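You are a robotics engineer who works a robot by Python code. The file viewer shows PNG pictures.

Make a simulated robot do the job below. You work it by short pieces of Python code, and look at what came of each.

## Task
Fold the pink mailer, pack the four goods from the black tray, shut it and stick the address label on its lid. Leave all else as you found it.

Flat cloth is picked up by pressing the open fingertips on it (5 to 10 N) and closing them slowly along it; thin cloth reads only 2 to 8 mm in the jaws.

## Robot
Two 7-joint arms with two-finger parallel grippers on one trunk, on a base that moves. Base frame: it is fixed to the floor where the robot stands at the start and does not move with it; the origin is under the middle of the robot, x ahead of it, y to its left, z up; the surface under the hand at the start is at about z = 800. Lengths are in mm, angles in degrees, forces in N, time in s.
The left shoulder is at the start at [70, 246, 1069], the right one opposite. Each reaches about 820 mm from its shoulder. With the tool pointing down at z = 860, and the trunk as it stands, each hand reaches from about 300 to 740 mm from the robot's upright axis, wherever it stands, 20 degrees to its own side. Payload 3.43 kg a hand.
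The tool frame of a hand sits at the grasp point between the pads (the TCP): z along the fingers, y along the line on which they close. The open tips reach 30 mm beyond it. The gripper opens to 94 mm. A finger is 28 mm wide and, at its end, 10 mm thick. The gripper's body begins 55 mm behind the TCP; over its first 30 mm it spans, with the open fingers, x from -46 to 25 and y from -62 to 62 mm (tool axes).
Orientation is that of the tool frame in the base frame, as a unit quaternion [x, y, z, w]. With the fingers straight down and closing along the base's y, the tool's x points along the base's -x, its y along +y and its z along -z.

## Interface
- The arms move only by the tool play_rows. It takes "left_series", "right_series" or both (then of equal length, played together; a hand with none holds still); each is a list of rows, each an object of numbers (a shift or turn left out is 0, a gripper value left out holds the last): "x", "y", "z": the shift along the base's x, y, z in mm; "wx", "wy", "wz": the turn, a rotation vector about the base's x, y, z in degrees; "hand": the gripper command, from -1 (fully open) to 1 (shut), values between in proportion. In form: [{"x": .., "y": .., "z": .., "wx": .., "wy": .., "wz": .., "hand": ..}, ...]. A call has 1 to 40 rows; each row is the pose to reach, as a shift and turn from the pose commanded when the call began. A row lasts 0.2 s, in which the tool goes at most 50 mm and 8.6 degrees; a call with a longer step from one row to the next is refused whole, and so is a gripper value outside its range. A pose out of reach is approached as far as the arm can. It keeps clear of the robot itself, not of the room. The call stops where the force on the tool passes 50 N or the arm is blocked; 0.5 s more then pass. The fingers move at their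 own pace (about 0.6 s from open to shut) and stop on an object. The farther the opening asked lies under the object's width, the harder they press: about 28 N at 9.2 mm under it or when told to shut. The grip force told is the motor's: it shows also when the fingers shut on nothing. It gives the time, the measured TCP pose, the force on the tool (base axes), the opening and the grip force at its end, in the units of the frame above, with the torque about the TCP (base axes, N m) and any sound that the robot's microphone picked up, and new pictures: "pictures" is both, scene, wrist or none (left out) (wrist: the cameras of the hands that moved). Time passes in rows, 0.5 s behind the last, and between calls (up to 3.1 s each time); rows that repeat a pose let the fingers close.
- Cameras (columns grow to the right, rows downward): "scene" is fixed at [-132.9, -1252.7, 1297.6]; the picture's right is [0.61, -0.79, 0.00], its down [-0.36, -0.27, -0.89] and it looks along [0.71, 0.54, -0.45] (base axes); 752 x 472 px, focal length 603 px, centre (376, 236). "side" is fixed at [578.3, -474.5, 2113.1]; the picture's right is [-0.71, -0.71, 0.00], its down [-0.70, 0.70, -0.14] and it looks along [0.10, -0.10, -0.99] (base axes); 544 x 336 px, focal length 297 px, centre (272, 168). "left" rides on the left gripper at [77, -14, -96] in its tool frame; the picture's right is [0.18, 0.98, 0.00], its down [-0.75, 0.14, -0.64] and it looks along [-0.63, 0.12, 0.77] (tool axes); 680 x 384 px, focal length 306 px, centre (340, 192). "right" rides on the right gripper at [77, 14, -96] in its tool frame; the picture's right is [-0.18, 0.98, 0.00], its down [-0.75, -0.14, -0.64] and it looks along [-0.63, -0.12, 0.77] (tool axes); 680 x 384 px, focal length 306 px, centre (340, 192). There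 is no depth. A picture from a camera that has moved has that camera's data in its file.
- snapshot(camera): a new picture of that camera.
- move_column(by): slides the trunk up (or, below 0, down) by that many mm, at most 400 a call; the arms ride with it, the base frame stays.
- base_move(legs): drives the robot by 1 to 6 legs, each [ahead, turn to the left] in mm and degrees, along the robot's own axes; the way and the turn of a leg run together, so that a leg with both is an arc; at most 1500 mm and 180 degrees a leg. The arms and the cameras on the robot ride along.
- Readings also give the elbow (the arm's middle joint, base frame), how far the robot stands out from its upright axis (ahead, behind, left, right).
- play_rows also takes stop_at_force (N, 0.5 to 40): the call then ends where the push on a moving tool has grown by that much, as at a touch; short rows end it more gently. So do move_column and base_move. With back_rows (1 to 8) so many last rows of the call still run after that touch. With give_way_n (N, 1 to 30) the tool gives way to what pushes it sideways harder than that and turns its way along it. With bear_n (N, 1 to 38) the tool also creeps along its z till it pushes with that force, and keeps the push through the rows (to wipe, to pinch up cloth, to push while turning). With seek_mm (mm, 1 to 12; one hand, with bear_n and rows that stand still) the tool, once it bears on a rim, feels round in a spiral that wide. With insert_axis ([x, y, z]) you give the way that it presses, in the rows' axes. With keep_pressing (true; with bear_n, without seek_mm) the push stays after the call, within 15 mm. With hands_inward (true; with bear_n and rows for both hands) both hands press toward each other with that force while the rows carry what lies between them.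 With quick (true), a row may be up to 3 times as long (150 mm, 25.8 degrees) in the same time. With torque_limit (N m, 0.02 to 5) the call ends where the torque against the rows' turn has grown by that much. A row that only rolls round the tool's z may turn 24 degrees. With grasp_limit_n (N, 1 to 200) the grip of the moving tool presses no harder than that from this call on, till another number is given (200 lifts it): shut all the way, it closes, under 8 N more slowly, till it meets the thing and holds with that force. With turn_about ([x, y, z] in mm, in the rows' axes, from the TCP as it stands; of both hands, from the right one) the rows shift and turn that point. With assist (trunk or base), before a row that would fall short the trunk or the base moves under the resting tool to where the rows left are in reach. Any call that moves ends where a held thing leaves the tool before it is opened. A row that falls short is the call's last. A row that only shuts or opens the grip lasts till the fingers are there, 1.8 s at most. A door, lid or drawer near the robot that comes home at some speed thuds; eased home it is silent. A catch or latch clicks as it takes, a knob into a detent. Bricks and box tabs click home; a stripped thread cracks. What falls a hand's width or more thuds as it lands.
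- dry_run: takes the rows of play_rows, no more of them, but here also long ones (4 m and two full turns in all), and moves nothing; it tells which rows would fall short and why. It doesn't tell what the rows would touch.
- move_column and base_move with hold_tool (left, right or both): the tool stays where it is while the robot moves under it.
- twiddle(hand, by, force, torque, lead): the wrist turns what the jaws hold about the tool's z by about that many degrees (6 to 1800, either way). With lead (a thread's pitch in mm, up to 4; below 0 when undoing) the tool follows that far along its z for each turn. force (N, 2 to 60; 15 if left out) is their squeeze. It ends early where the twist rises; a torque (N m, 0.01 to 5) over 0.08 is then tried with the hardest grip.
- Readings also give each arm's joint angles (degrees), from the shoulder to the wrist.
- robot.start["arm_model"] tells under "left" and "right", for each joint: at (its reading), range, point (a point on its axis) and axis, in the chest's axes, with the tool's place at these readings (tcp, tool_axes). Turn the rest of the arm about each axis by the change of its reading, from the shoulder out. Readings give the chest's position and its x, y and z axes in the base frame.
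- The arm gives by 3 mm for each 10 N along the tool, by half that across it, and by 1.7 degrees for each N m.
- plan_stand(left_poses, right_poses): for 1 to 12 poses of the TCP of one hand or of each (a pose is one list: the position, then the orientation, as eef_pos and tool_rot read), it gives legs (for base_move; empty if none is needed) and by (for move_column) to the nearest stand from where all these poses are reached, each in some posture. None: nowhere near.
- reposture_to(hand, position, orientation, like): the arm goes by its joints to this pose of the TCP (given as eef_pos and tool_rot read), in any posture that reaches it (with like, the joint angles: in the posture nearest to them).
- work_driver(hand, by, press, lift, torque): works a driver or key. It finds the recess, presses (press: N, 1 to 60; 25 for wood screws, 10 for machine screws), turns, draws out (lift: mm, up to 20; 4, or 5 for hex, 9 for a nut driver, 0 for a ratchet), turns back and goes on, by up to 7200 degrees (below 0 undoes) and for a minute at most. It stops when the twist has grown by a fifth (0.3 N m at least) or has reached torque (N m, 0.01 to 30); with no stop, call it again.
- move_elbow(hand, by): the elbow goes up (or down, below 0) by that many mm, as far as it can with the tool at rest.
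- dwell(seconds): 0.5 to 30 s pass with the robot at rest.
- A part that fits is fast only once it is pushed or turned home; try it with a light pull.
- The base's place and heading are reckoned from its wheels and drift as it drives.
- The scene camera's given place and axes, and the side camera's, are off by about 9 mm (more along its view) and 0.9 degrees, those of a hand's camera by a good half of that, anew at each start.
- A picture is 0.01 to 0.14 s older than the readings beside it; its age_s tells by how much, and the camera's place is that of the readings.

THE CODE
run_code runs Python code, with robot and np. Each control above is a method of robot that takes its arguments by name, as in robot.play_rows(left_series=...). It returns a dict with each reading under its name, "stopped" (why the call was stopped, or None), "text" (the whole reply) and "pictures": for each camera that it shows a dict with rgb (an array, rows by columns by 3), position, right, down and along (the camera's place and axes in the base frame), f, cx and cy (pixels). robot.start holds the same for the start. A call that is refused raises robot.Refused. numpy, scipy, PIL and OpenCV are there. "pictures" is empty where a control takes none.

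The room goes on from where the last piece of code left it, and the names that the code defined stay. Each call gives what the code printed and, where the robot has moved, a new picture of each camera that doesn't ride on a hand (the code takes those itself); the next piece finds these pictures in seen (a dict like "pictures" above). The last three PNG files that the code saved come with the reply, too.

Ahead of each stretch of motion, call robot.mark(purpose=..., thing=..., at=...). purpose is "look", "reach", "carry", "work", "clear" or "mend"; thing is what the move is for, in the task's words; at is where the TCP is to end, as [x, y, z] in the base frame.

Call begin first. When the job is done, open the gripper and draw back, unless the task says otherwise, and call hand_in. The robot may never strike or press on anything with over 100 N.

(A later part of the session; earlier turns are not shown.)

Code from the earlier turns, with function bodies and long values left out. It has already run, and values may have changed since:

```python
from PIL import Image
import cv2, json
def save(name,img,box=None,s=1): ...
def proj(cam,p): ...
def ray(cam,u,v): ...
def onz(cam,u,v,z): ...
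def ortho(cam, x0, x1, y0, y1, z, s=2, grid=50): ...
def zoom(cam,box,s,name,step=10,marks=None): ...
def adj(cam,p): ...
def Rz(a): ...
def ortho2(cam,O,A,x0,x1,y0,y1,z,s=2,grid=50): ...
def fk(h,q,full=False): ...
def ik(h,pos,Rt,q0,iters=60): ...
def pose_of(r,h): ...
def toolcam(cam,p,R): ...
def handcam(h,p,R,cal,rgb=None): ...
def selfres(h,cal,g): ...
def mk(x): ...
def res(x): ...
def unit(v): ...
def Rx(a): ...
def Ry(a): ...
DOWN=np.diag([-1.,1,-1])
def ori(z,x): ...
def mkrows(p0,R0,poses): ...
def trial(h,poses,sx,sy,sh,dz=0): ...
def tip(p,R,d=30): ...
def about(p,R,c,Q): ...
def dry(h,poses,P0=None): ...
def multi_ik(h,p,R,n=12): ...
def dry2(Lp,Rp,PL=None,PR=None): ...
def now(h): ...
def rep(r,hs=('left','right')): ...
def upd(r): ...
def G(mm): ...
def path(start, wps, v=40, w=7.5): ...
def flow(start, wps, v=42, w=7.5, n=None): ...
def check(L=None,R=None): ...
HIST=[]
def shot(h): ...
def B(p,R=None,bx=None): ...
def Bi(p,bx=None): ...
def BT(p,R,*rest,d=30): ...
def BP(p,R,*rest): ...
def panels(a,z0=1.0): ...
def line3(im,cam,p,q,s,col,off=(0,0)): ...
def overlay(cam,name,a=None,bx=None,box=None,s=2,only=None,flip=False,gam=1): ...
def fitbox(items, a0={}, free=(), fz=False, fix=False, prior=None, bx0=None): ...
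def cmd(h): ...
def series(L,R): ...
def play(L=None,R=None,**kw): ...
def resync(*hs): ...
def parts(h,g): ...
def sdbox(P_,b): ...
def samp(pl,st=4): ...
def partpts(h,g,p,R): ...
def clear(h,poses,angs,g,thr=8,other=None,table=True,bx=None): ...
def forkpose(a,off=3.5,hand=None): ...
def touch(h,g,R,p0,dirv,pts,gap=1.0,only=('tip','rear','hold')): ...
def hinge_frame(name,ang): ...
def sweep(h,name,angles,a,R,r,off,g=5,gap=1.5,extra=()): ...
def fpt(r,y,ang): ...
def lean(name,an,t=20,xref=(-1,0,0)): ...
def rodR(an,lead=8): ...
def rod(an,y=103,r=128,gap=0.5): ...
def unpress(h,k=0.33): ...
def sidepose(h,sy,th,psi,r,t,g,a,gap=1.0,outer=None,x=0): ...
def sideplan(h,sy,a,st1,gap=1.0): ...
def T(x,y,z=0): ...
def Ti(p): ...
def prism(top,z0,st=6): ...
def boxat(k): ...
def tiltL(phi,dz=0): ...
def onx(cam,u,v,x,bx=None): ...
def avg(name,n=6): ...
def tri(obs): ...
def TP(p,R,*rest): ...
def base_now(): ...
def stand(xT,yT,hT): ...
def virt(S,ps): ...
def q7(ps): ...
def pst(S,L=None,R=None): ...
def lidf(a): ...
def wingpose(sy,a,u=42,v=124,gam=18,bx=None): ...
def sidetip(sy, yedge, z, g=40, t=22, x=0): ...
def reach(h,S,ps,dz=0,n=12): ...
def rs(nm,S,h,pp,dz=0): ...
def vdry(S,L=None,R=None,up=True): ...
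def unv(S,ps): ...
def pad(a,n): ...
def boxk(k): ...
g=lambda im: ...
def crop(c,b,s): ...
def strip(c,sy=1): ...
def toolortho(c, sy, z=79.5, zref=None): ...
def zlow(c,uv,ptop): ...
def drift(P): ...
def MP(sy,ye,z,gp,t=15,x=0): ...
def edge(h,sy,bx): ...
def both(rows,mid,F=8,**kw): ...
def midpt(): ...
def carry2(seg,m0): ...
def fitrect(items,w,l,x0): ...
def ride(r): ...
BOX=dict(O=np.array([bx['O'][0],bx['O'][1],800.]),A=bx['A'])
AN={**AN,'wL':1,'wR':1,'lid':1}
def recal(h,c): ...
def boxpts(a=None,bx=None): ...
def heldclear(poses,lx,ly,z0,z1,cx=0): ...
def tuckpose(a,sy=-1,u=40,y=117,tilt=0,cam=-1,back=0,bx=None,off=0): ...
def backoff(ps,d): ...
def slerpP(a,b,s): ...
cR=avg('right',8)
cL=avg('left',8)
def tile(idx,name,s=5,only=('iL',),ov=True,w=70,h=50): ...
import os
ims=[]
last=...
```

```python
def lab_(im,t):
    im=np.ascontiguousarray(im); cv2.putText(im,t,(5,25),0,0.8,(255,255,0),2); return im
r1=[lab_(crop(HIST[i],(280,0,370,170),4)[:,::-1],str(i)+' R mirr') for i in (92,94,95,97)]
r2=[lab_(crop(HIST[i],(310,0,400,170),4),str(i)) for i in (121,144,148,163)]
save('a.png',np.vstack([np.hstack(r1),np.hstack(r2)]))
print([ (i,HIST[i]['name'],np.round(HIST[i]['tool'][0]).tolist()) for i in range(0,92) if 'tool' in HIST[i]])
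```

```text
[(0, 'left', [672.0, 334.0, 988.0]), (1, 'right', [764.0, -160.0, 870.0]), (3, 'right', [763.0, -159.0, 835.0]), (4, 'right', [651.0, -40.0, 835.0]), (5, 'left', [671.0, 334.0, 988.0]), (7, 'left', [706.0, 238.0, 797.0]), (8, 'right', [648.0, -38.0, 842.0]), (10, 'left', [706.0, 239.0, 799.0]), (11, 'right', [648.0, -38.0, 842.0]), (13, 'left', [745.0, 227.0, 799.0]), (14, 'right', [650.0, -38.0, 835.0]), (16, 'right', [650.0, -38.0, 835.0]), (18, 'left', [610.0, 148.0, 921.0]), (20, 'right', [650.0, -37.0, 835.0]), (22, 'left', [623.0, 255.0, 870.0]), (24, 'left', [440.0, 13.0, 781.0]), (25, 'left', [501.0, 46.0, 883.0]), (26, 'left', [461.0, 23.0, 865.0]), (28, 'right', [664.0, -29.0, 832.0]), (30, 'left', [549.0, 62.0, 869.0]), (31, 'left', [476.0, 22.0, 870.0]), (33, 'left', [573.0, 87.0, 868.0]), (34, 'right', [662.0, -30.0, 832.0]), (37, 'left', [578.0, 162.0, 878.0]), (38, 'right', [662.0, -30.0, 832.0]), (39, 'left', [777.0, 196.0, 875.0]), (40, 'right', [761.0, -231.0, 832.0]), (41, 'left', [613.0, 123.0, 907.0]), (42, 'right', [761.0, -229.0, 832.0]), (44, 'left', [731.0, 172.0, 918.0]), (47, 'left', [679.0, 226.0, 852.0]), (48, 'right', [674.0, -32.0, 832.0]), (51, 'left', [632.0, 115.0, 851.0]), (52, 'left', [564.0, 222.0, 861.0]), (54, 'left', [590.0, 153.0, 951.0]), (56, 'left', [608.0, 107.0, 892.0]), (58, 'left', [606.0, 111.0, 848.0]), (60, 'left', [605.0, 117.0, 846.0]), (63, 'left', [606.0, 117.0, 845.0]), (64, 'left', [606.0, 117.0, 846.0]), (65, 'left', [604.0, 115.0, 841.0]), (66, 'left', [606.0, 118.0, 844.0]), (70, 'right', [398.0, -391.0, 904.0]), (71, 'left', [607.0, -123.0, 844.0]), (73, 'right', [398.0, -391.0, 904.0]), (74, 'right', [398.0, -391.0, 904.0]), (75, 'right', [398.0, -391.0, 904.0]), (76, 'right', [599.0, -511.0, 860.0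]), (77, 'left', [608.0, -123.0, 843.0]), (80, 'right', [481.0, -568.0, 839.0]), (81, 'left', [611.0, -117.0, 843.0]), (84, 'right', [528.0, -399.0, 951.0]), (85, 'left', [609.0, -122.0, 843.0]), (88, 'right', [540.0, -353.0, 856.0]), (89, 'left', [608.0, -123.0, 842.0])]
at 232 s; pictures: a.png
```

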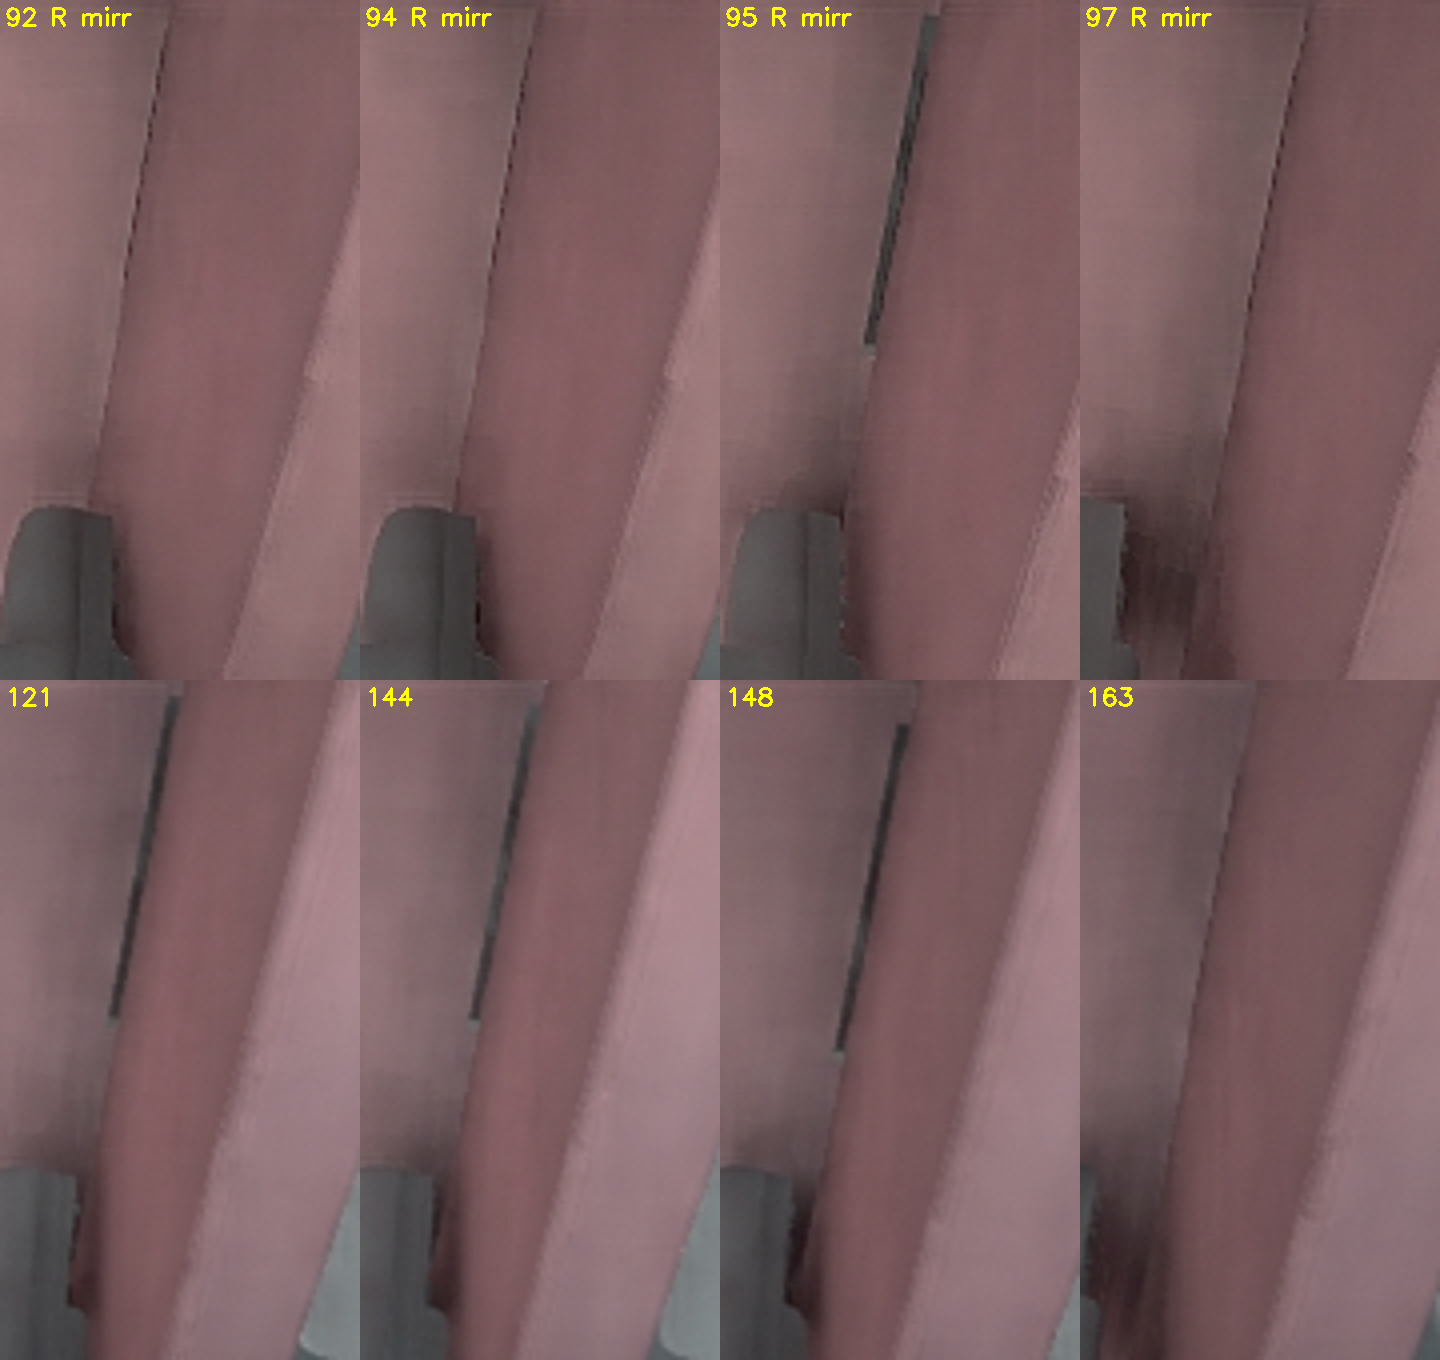

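```python
aO={**AN,'iL':167}
RP=Rx(3)@Ry(-30)@DOWN; RP0=Ry(-30)@DOWN
zt=RP0[:,2]
Pend=np.array([2.,123,52])
goods=np.array([B((x,y,z)) for x in np.arange(-45,57,5) for y in np.arange(-80,89,4) for z in (5,20,42)])
L1=flow(cmd('left'),[BP((35,165,245),Rz(-55)@Rx(0)@DOWN@np.eye(3),G(36)),BP((-25,126,165),Ry(-20)@DOWN,G(32)),BP((-18,121,112),RP0,G(30)),BP((-6,120.5,80),Rx(1)@RP0,G(30))],v=38)
print(np.round(Rz(-BOX['A'])@cmd('left')[1],2))
L2=[BP((-4,121.3,75),Rx(2)@RP0,G(24)),BP((-2,122.3,72),RP,G(18)),BP((-1,123,70),RP,1.0),BP((-1,123,70),RP,1.0)]
L3=[BP((-1+3*k/5,123,70-k*4),RP,1.0) for k in range(1,6)]
check(L1+L2+L3,None)
clear('left',L1,aO,[44]*4+[36]*(len(L1)-10)+[30]*6,thr=10,other=goods)
clear('left',[BP((2,123,45.4),RP)],AN,16.3,thr=12,other=goods)
for p in L1: print(np.round(Bi(p[0])),end=' ')
```

```text
[[-0.   1.  -0.1]
 [ 0.9  0.  -0.3]
 [-0.3 -0.1 -0.9]]
dry 28 0 every row is in reach
left clear: {('rear+', 'sL'): (7.7, 18), ('rear+', 'pL'): (7.7, 18), ('tip-', 'iL'): (5.3, 18), ('rear-', 'iL'): (9.3, 18), ('tip-', 'other'): (9.9, 18)}
left clear: {('tip-', 'base'): (10.6, 0), ('tip+', 'eFL'): (8.4, 0), ('rear+', 'eFL'): (4.3, 0), ('hold+', 'eFL'): (8.8, 0), ('tip-', 'eFL'): (7.4, 0), ('rear-', 'eFL'): (5.5, 0), ('hold-', 'eFL'): (11.9, 0), ('body', 'eFL'): (4.9, 0), ('tip+', 'eBL'): (7.8, 0), ('rear+', 'eBL'): (5.0, 0), ('tip-', 'eBL'): (6.4, 0), ('rear-', 'eBL'): (6.0, 0), ('tip+', 'sL'): (5.3, 0), ('rear+', 'sL'): (1.6, 0), ('hold+', 'sL'): (5.9, 0), ('tip-', 'sL'): (8.9, 0), ('rear-', 'sL'): (8.0, 0), ('body', 'sL'): (1.9, 0), ('rear+', 'pL'): (1.6, 0), ('hold+', 'pL'): (5.9, 0), ('rear-', 'pL'): (3.6, 0), ('hold-', 'pL'): (7.9, 0), ('body', 'pL'): (2.1, 0), ('tip+', 'iL'): (11.8, 0), ('rear+', 'iL'): (8.1, 0), ('tip-', 'iL'): (2.5, 0), ('rear-', 'iL'):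 (1.6, 0), ('hold-', 'iL'): (7.8, 0), ('body', 'iL'): (1.8, 0), ('rear-', 'other'): (11.5, 0), 'table': (11.5, 0)}
[ 87. 175. 261.] [ 78. 174. 260.] [ 69. 173. 258.] [ 60. 171. 255.] [ 50. 169. 252.] [ 41. 167. 248.] [ 33. 164. 244.] [ 24. 160. 239.] [ 15. 156. 233.] [  5. 151. 227.] [ -3. 145. 218.] [-11. 140. 209.] [-17. 135. 198.] [-22. 131. 186.] [-24. 128. 173.] [-25. 125. 156.] [-21. 122. 126.] [-15. 121. 101.] [ -6. 121.  80.]
at 232 s; pictures: scene, side
```

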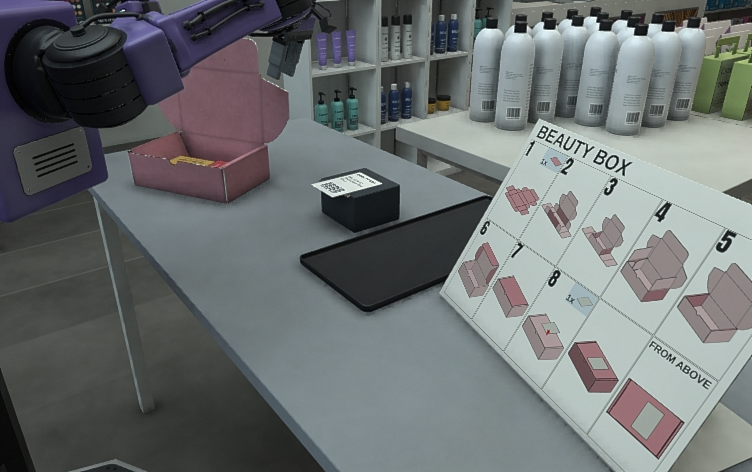

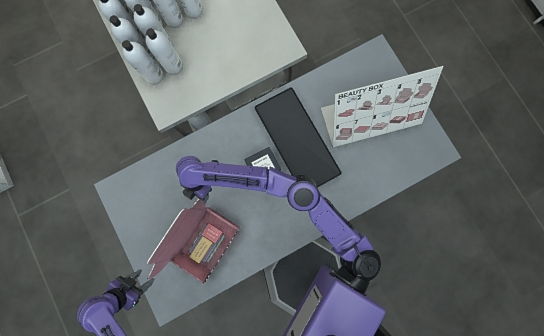

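```python
L1=flow(cmd('left'),[BP((35,165,245),Rz(-55)@DOWN,G(36)),BP((-25,126,165),Ry(-20)@DOWN,G(32)),BP((-18,121,112),RP0,G(30)),BP((-6,120.5,80),Rx(1)@RP0,G(28))],v=34)
robot.mark(purpose='mend',thing='pink mailer: left tabs into slots',at=[float(x) for x in B((2,123,46))])
r=play(L1,None)
cl=avg('left',4); cr=avg('right',4)
overlay(cl,'l.png',aO,s=2,gam=0.8,only=('sL','pL','iL','front','back')); overlay(cr,'r.png',aO,box=(330,60,500,230),s=6,gam=0.7,only=('sL','pL','iL'))
print(Bi(now('left')[0]),Bi(cl['tool'][0]))
```

```text
left miss [ 0.  -1.6  4.7] [ 0.3 -0.3  0.2]
t 236.2 stopped: None
  left p [634.8, -64.1, 884.7] F [-0.9, -0.7, 0.4] M [-0.05, 0.01, 0.02] gap 27.7 0.3 q [130.4, 11.6, 24.6, 110.6, -99.9, -33.0, 110.9]
  * left joints allow a turn about the tool's z of: [170.0, -60.0]
[ -6.3 119.   84.7] [ -7.  120.9  85.5]
at 236 s; pictures: scene, side, l.png, r.png
```

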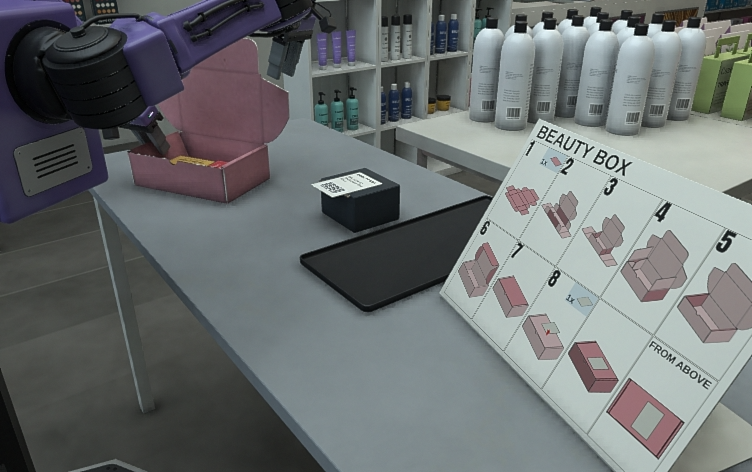

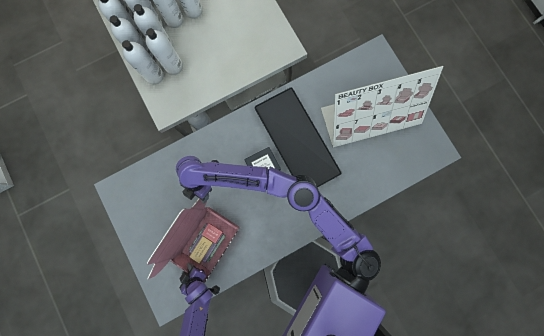

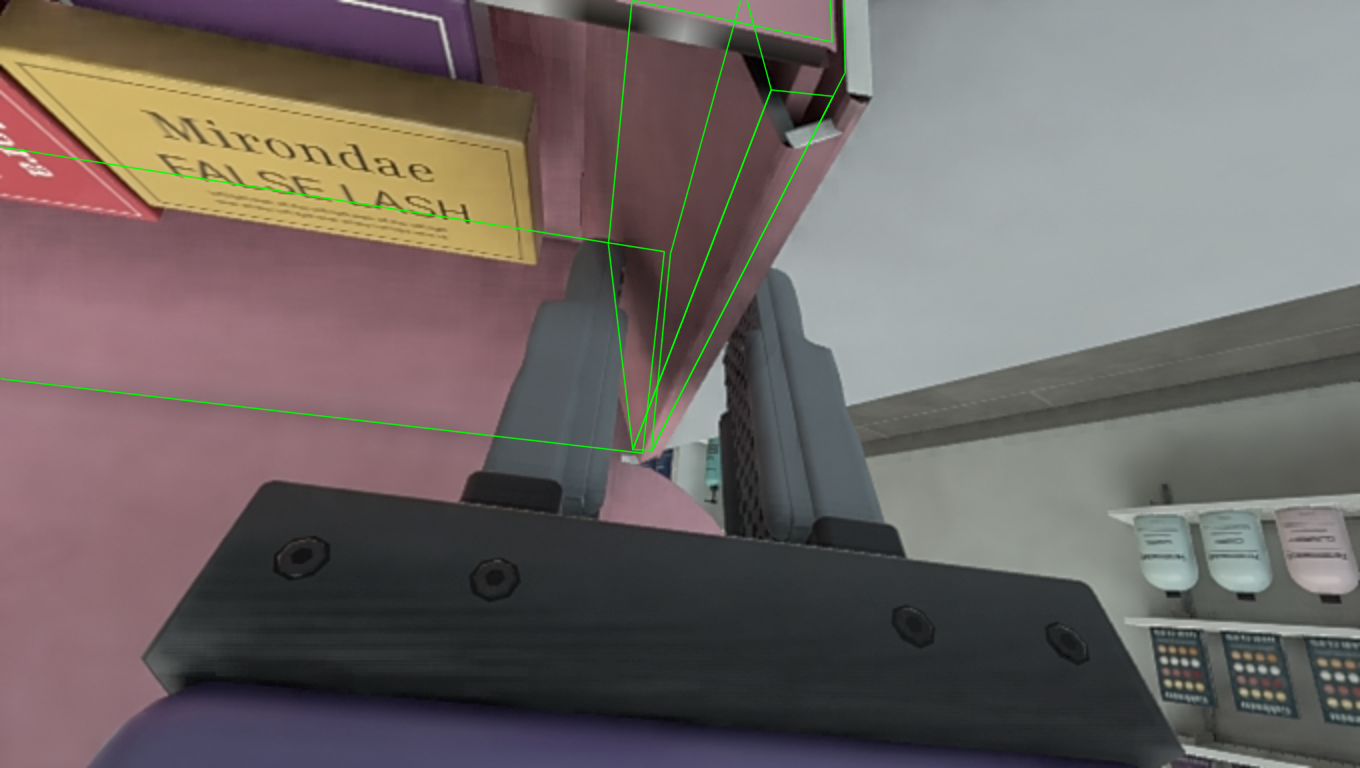

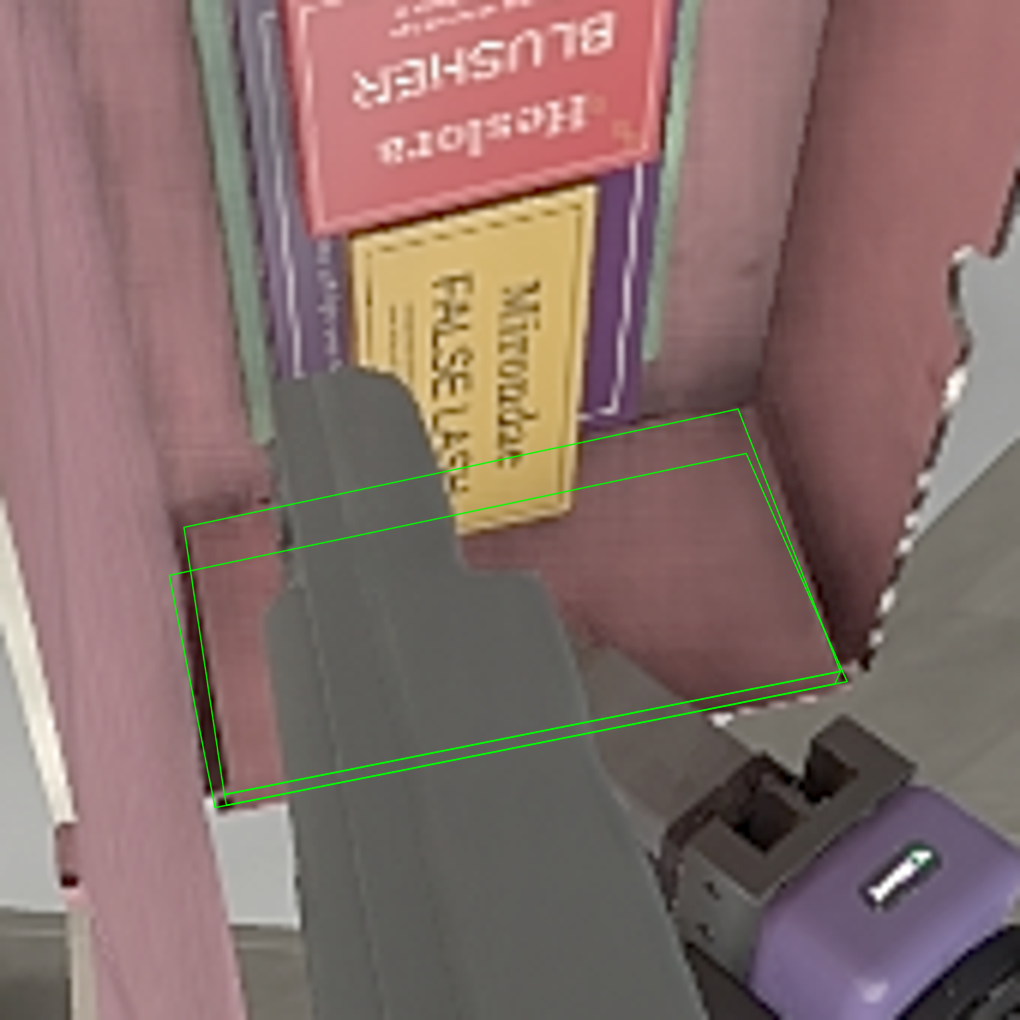

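```python
cl=avg('left',8)
overlay(cl,'l.png',None,box=(350,0,460,100),s=10,gam=0.7)
pts={'outer top out':(871/2,97/2),'outer top in':(848/2,94/2),'plat out low':(833/2,120/2),'plat out up':(841/2,132/2),'plat in low':(785/2,134/2),'plat in up':(793/2,148/2)}
for k,uv in pts.items(): print(k,[np.round(Bi(onx(cl,*uv,x)) if abs(onx(cl,*uv,x)[2])>500 else onx(cl,*uv,x),1) for x in (-80,-77,-74)])
```

```text
outer top out [array([-80. , 128.1,  81.4]), array([-77. , 129.6,  78.1]), array([-74. , 131.1,  74.7])]
outer top in [array([-80. , 125.7,  81.6]), array([-77. , 127.1,  78.3]), array([-74. , 128.5,  75. ])]
plat out low [array([-80. , 124.2,  85.2]), array([-77. , 125.5,  82.1]), array([-74. , 126.7,  79. ])]
plat out up [array([-80. , 125. ,  86.4]), array([-77. , 126.3,  83.4]), array([-74. , 127.6,  80.4])]
plat in low [array([-80. , 119.6,  87.8]), array([-77. , 120.6,  84.9]), array([-74. , 121.5,  82. ])]
plat in up [array([-80. , 120.4,  89.2]), array([-77. , 121.4,  86.4]), array([-74. , 122.4,  83.6])]
at 236 s; pictures: l.png
```

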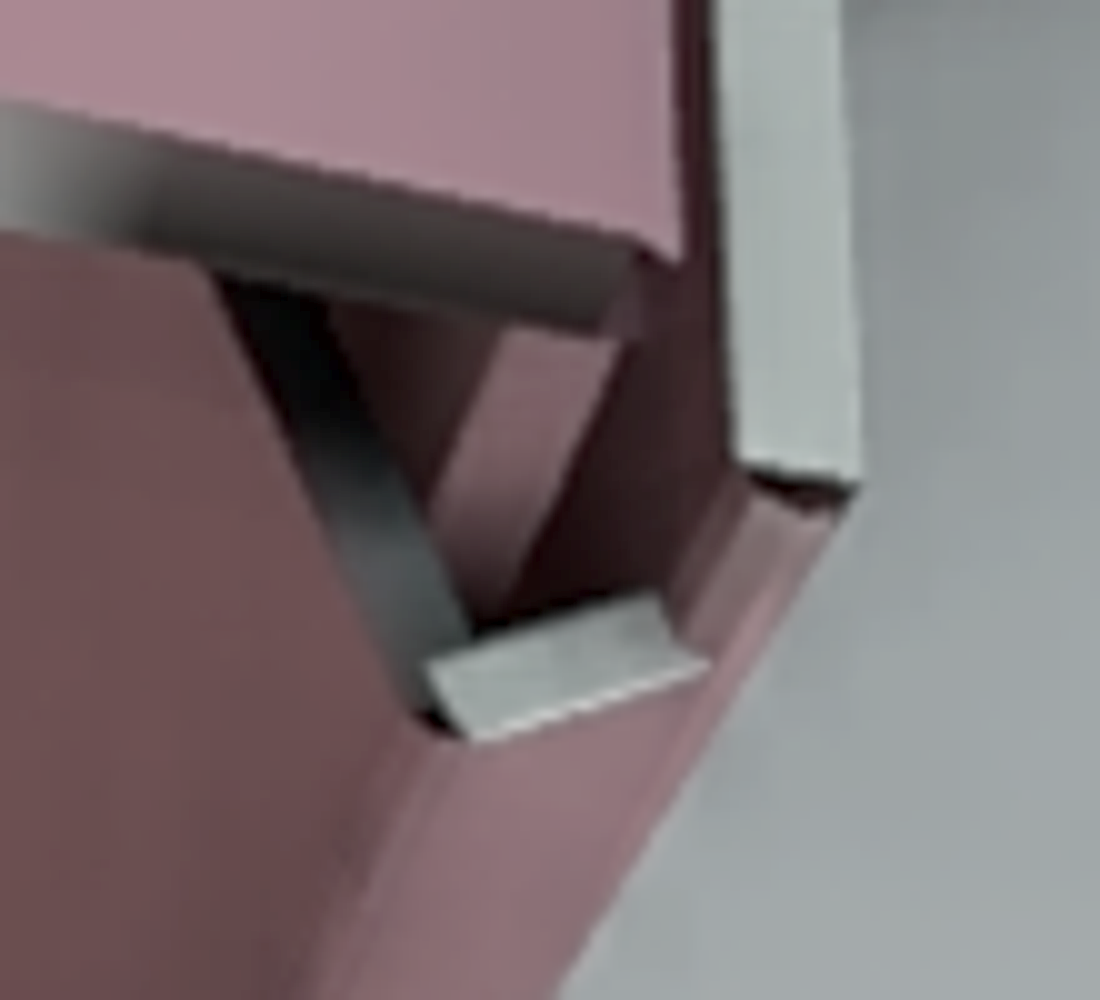

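```python
recal('left',cl)
L2=[BP((-4.5,120.3,77),Rx(1.5)@RP0,G(26)),BP((-3,121.5,70),Rx(2.5)@RP0,G(22)),BP((-2,123,66),RP,G(17)),BP((-1,123.8,65),RP,1.0),BP((-1,124,65),RP,1.0),BP((-1,124,65),RP,1.0),BP((-1,124,65),RP,1.0)]
L2+=[BP((0,124,z),RP,1.0) for z in (61,57,54)]
r=play(L2,None,grasp_limit_n=13)
cl=avg('left',4); cr=avg('right',4)
overlay(cl,'l.png',None,s=2,gam=0.7); overlay(cr,'r.png',AN,box=(330,60,500,230),s=6,gam=0.7,only=('sL','pL','iL'))
print(Bi(now('left')[0]),Bi(cl['tool'][0]))
```

```text
left offset [-0.5 -0.7  5.1]
left miss [-1.9 -1.5  4.5] [-0.3 -0.4 -0.1]
t 238.7 stopped: None
  left p [638.0, -59.4, 858.5] F [-0.6, -0.4, 14.8] M [-0.38, 0.11, -0.08] gap 14.5 12.9 q [125.6, 10.3, 23.9, 107.3, -103.8, -33.3, 113.4]
  * left joints allow a turn about the tool's z of: [140.0, -60.0]
[ -2.2 122.9  58.5] [ -2.5 123.3  59.2]
at 239 s; pictures: scene, side, l.png, r.png
```

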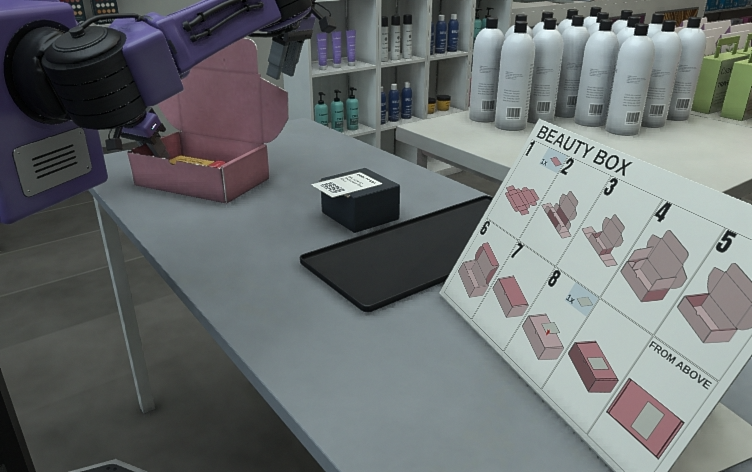

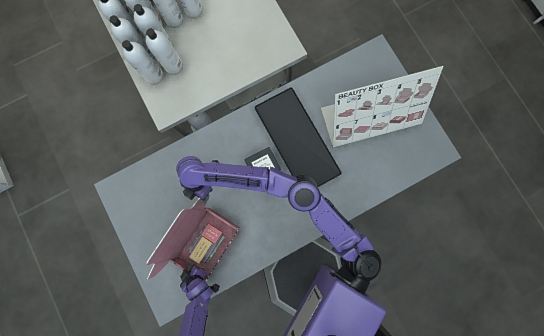

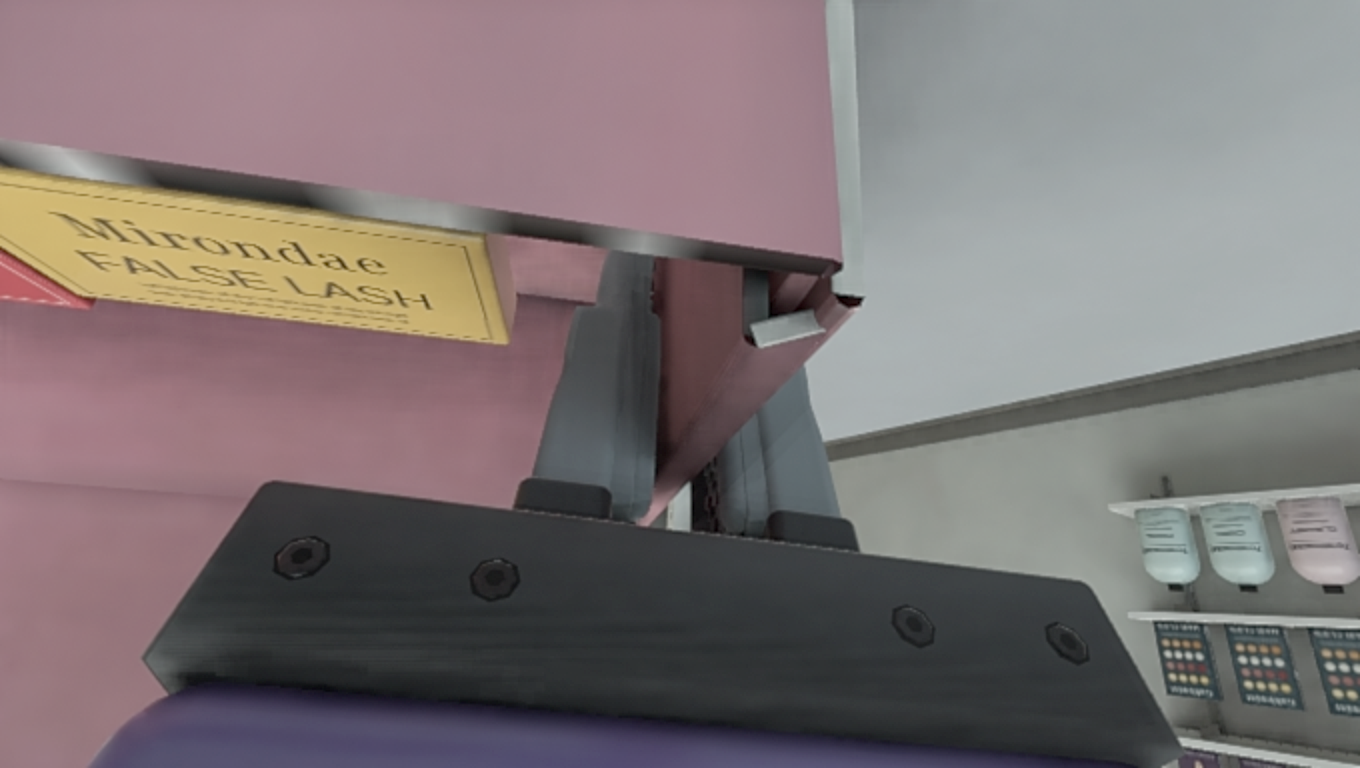

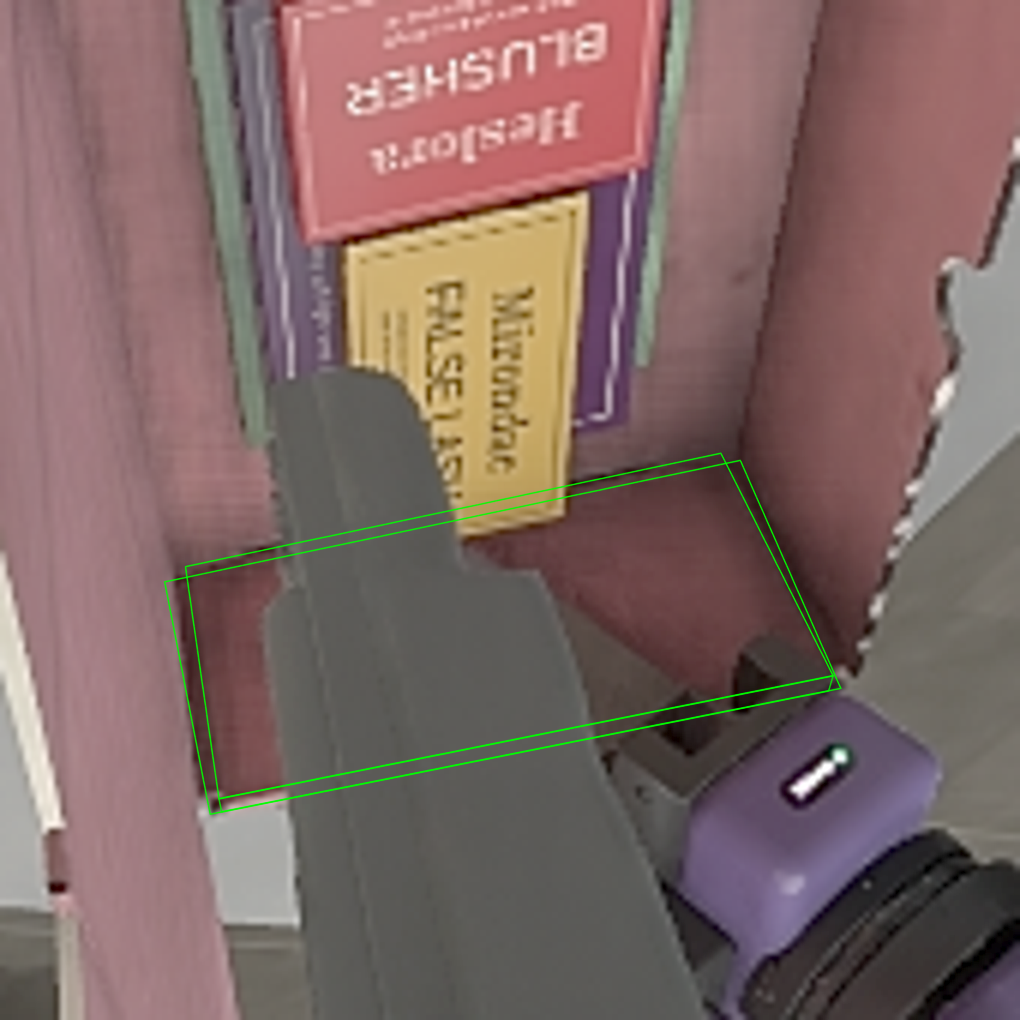

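```python
L3=[BP((0.5+0.1*(54-z),124.2,z),RP,1.0) for z in (51,48,46,44,42.5,41.5)]
r=play(L3,None,grasp_limit_n=11)
cl=avg('left',3)
overlay(cl,'l.png',None,box=(250,100,490,290),s=5,gam=0.7)
print(Bi(now('left')[0]),Bi(cl['tool'][0]))
```

```text
left miss [-1.7 -1.8  4.9] [-0.8 -0.6 -0. ]
t 240.2 stopped: None
  left p [639.9, -59.1, 846.4] F [-2.8, -0.9, 16.9] M [-0.4, 0.15, -0.02] gap 14.6 9.9 q [123.5, 10.4, 23.9, 106.1, -106.5, -33.2, 115.4]
  * left joints allow a turn about the tool's z of: [140.0, -60.0]
[ -0.3 122.8  46.4] [ -0.7 122.9  48.7]
at 240 s; pictures: scene, side, l.png
```

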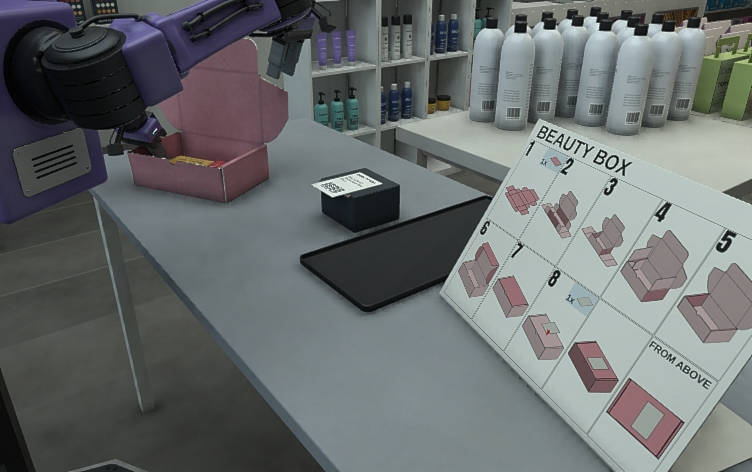

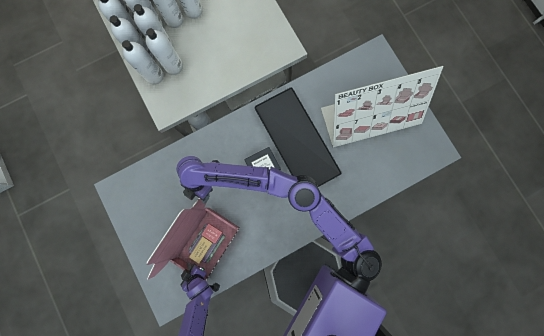

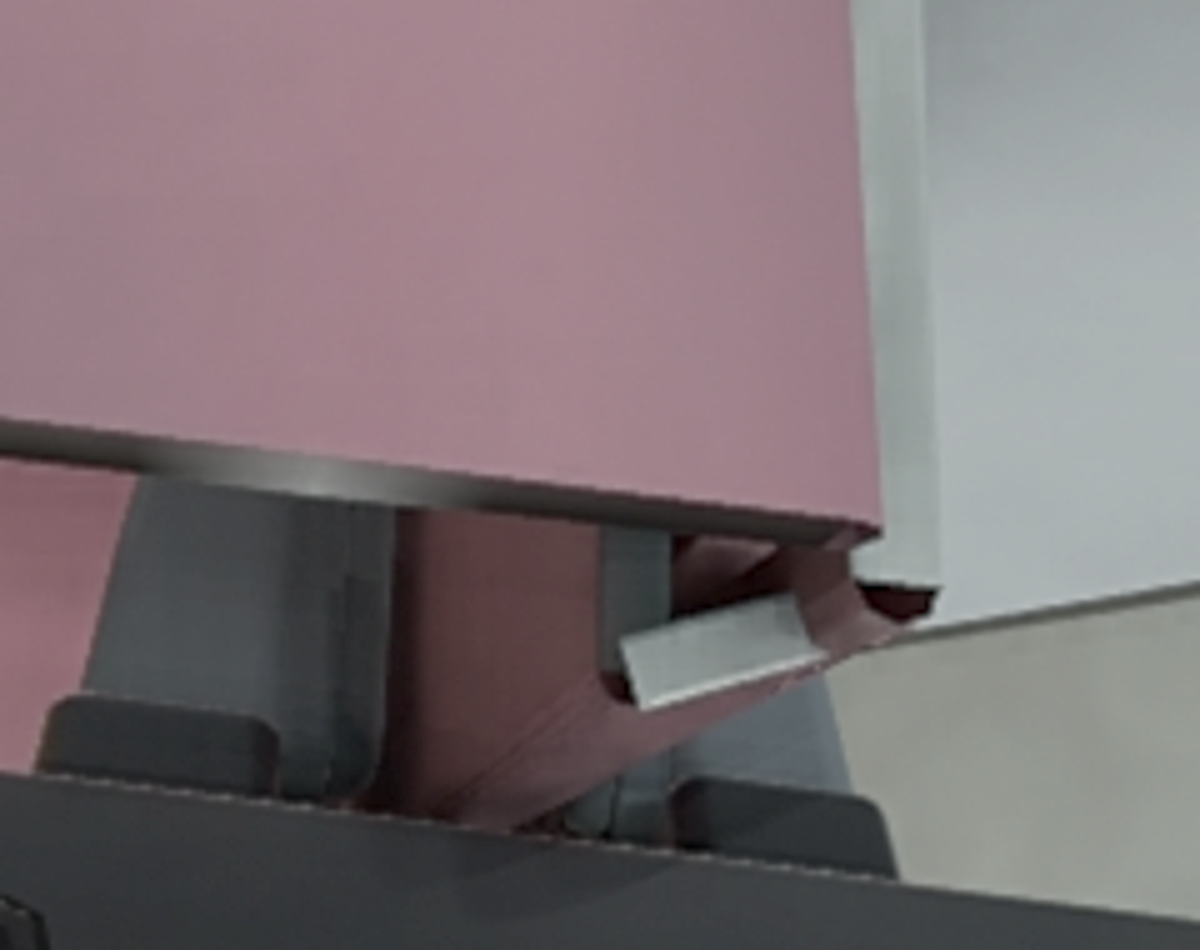

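```python
L3=[BP((1.7,124.2,z),RP,1.0) for z in (40,38.5,37,35.5)]
r=play(L3,None)
cl=avg('left',3)
overlay(cl,'l.png',None,box=(250,100,490,290),s=5,gam=0.7)
print(Bi(now('left')[0]),Bi(cl['tool'][0]))
```

```text
left miss [-1.9 -1.  10. ] [-0.8 -0.2 -0. ]
t 241.1 stopped: None
  left p [639.6, -58.3, 845.5] F [-0.4, 0.1, 24.1] M [-0.53, 0.51, -0.01] gap 14.7 10.7 q [123.0, 10.2, 23.7, 105.6, -105.7, -32.8, 114.6]
  * left joints allow a turn about the tool's z of: [140.0, -60.0]
  * heard: click, click
[ -0.4 123.6  45.5] [ -2.  124.1  44.5]
at 241 s; pictures: scene, side, l.png
```

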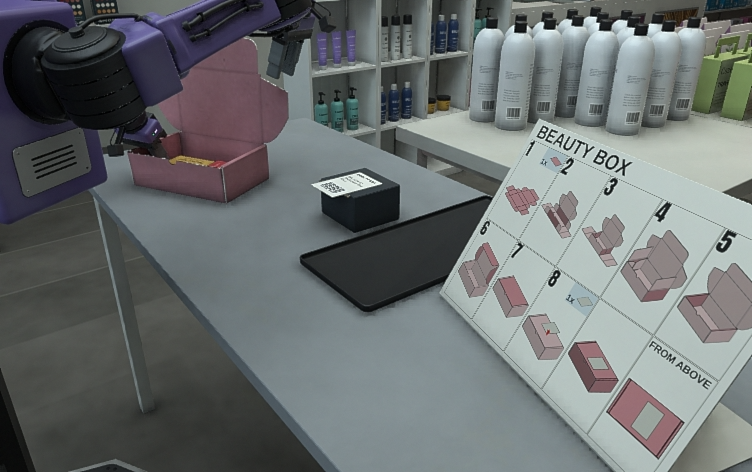

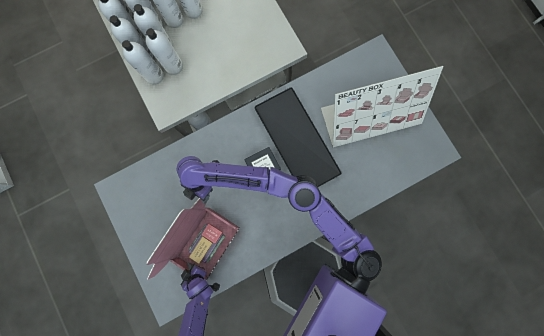

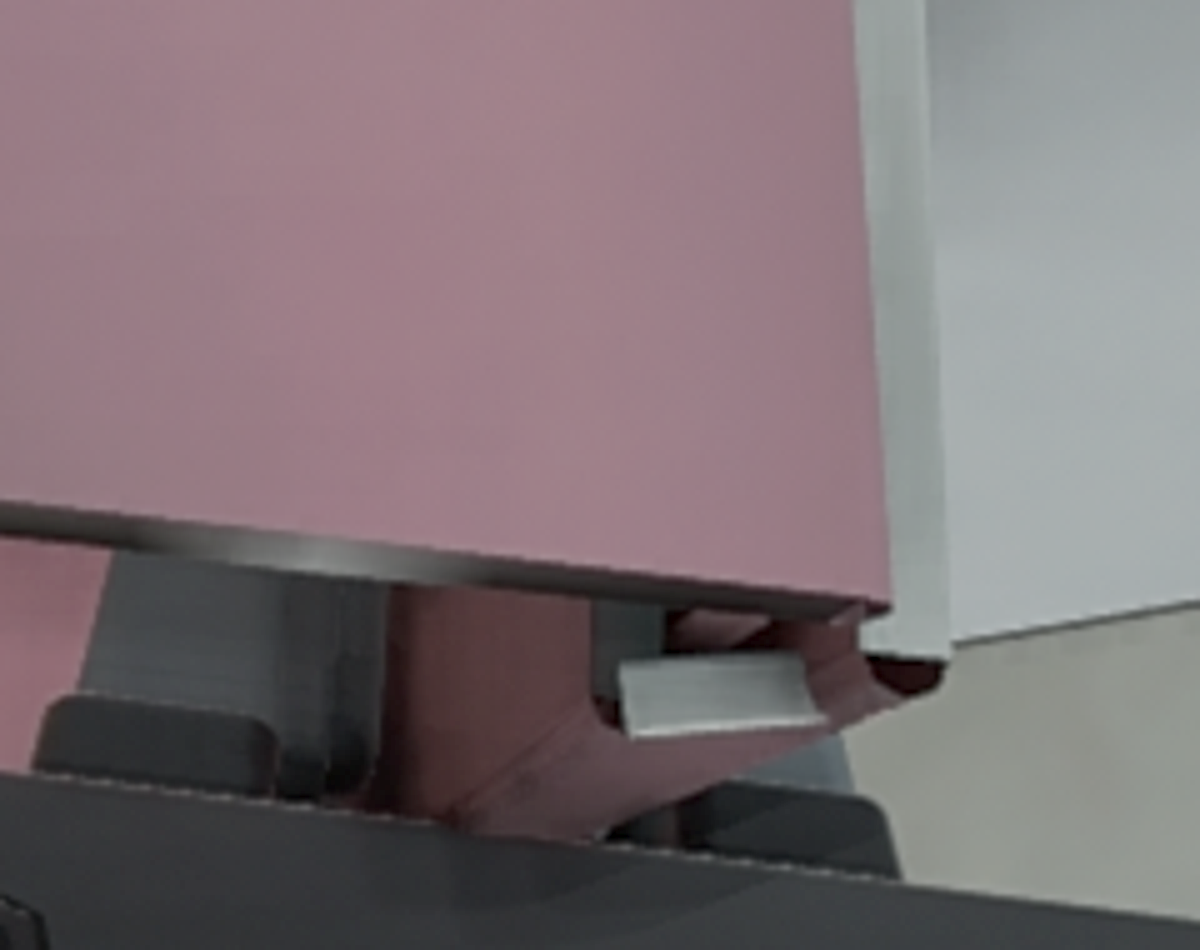

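```python
r=play([BP((1.9,124.2,z),RP,1.0) for z in (34,32.5,31.5)],None)
cl=avg('left',3); a_=crop(cl,(330,200,460,280),8)
print(Bi(now('left')[0]),Bi(cl['tool'][0]))
r=play([BP((1.9,124.2,32.5),RP,G(22)),BP((1.5,124,36),Rx(2)@RP0,G(26)),BP((0.5,124,42),Rx(1)@RP0,G(28)),BP((-1,124,49),RP0,G(28)),BP((-4,124,57),RP0,G(28))],None,grasp_limit_n=200)
cl=avg('left',3); cr=avg('right',4)
save('l.png',np.vstack([a_,crop(cl,(330,115,460,195),8)]))
overlay(cr,'r.png',AN,box=(330,60,500,230),s=6,gam=0.7,only=('sL','pL','iL'))
print(Bi(now('left')[0]),Bi(cl['tool'][0]))
```

```text
left miss [-3.  -1.  11.8] [-1.1  0.1  0. ]
t 242.1 stopped: None
  left p [638.7, -58.3, 843.3] F [-0.7, 2.3, 31.4] M [-0.6, 0.91, -0.04] gap 14.3 10.1 q [122.9, 10.0, 23.6, 105.2, -105.0, -32.2, 113.8]
  * left joints allow a turn about the tool's z of: [140.0, -60.0]
[ -1.3 123.8  43.3] [ -1.1 123.7  42.7]
left miss [-1.6  0.6 -1.8] [ 0.1 -0.2  0.1]
t 244.0 stopped: None
  left p [634.4, -58.1, 855.2] F [-0.5, -0.9, -0.4] M [0.03, 0.02, -0.01] gap 28.6 0.1 q [125.5, 12.5, 24.0, 108.6, -107.6, -32.0, 115.9]
  * left joints allow a turn about the tool's z of: [350.0, -70.0]
[ -5.4 124.9  55.2] [ -4.7 126.1  57.1]
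at 244 s; pictures: scene, side, l.png, r.png
```

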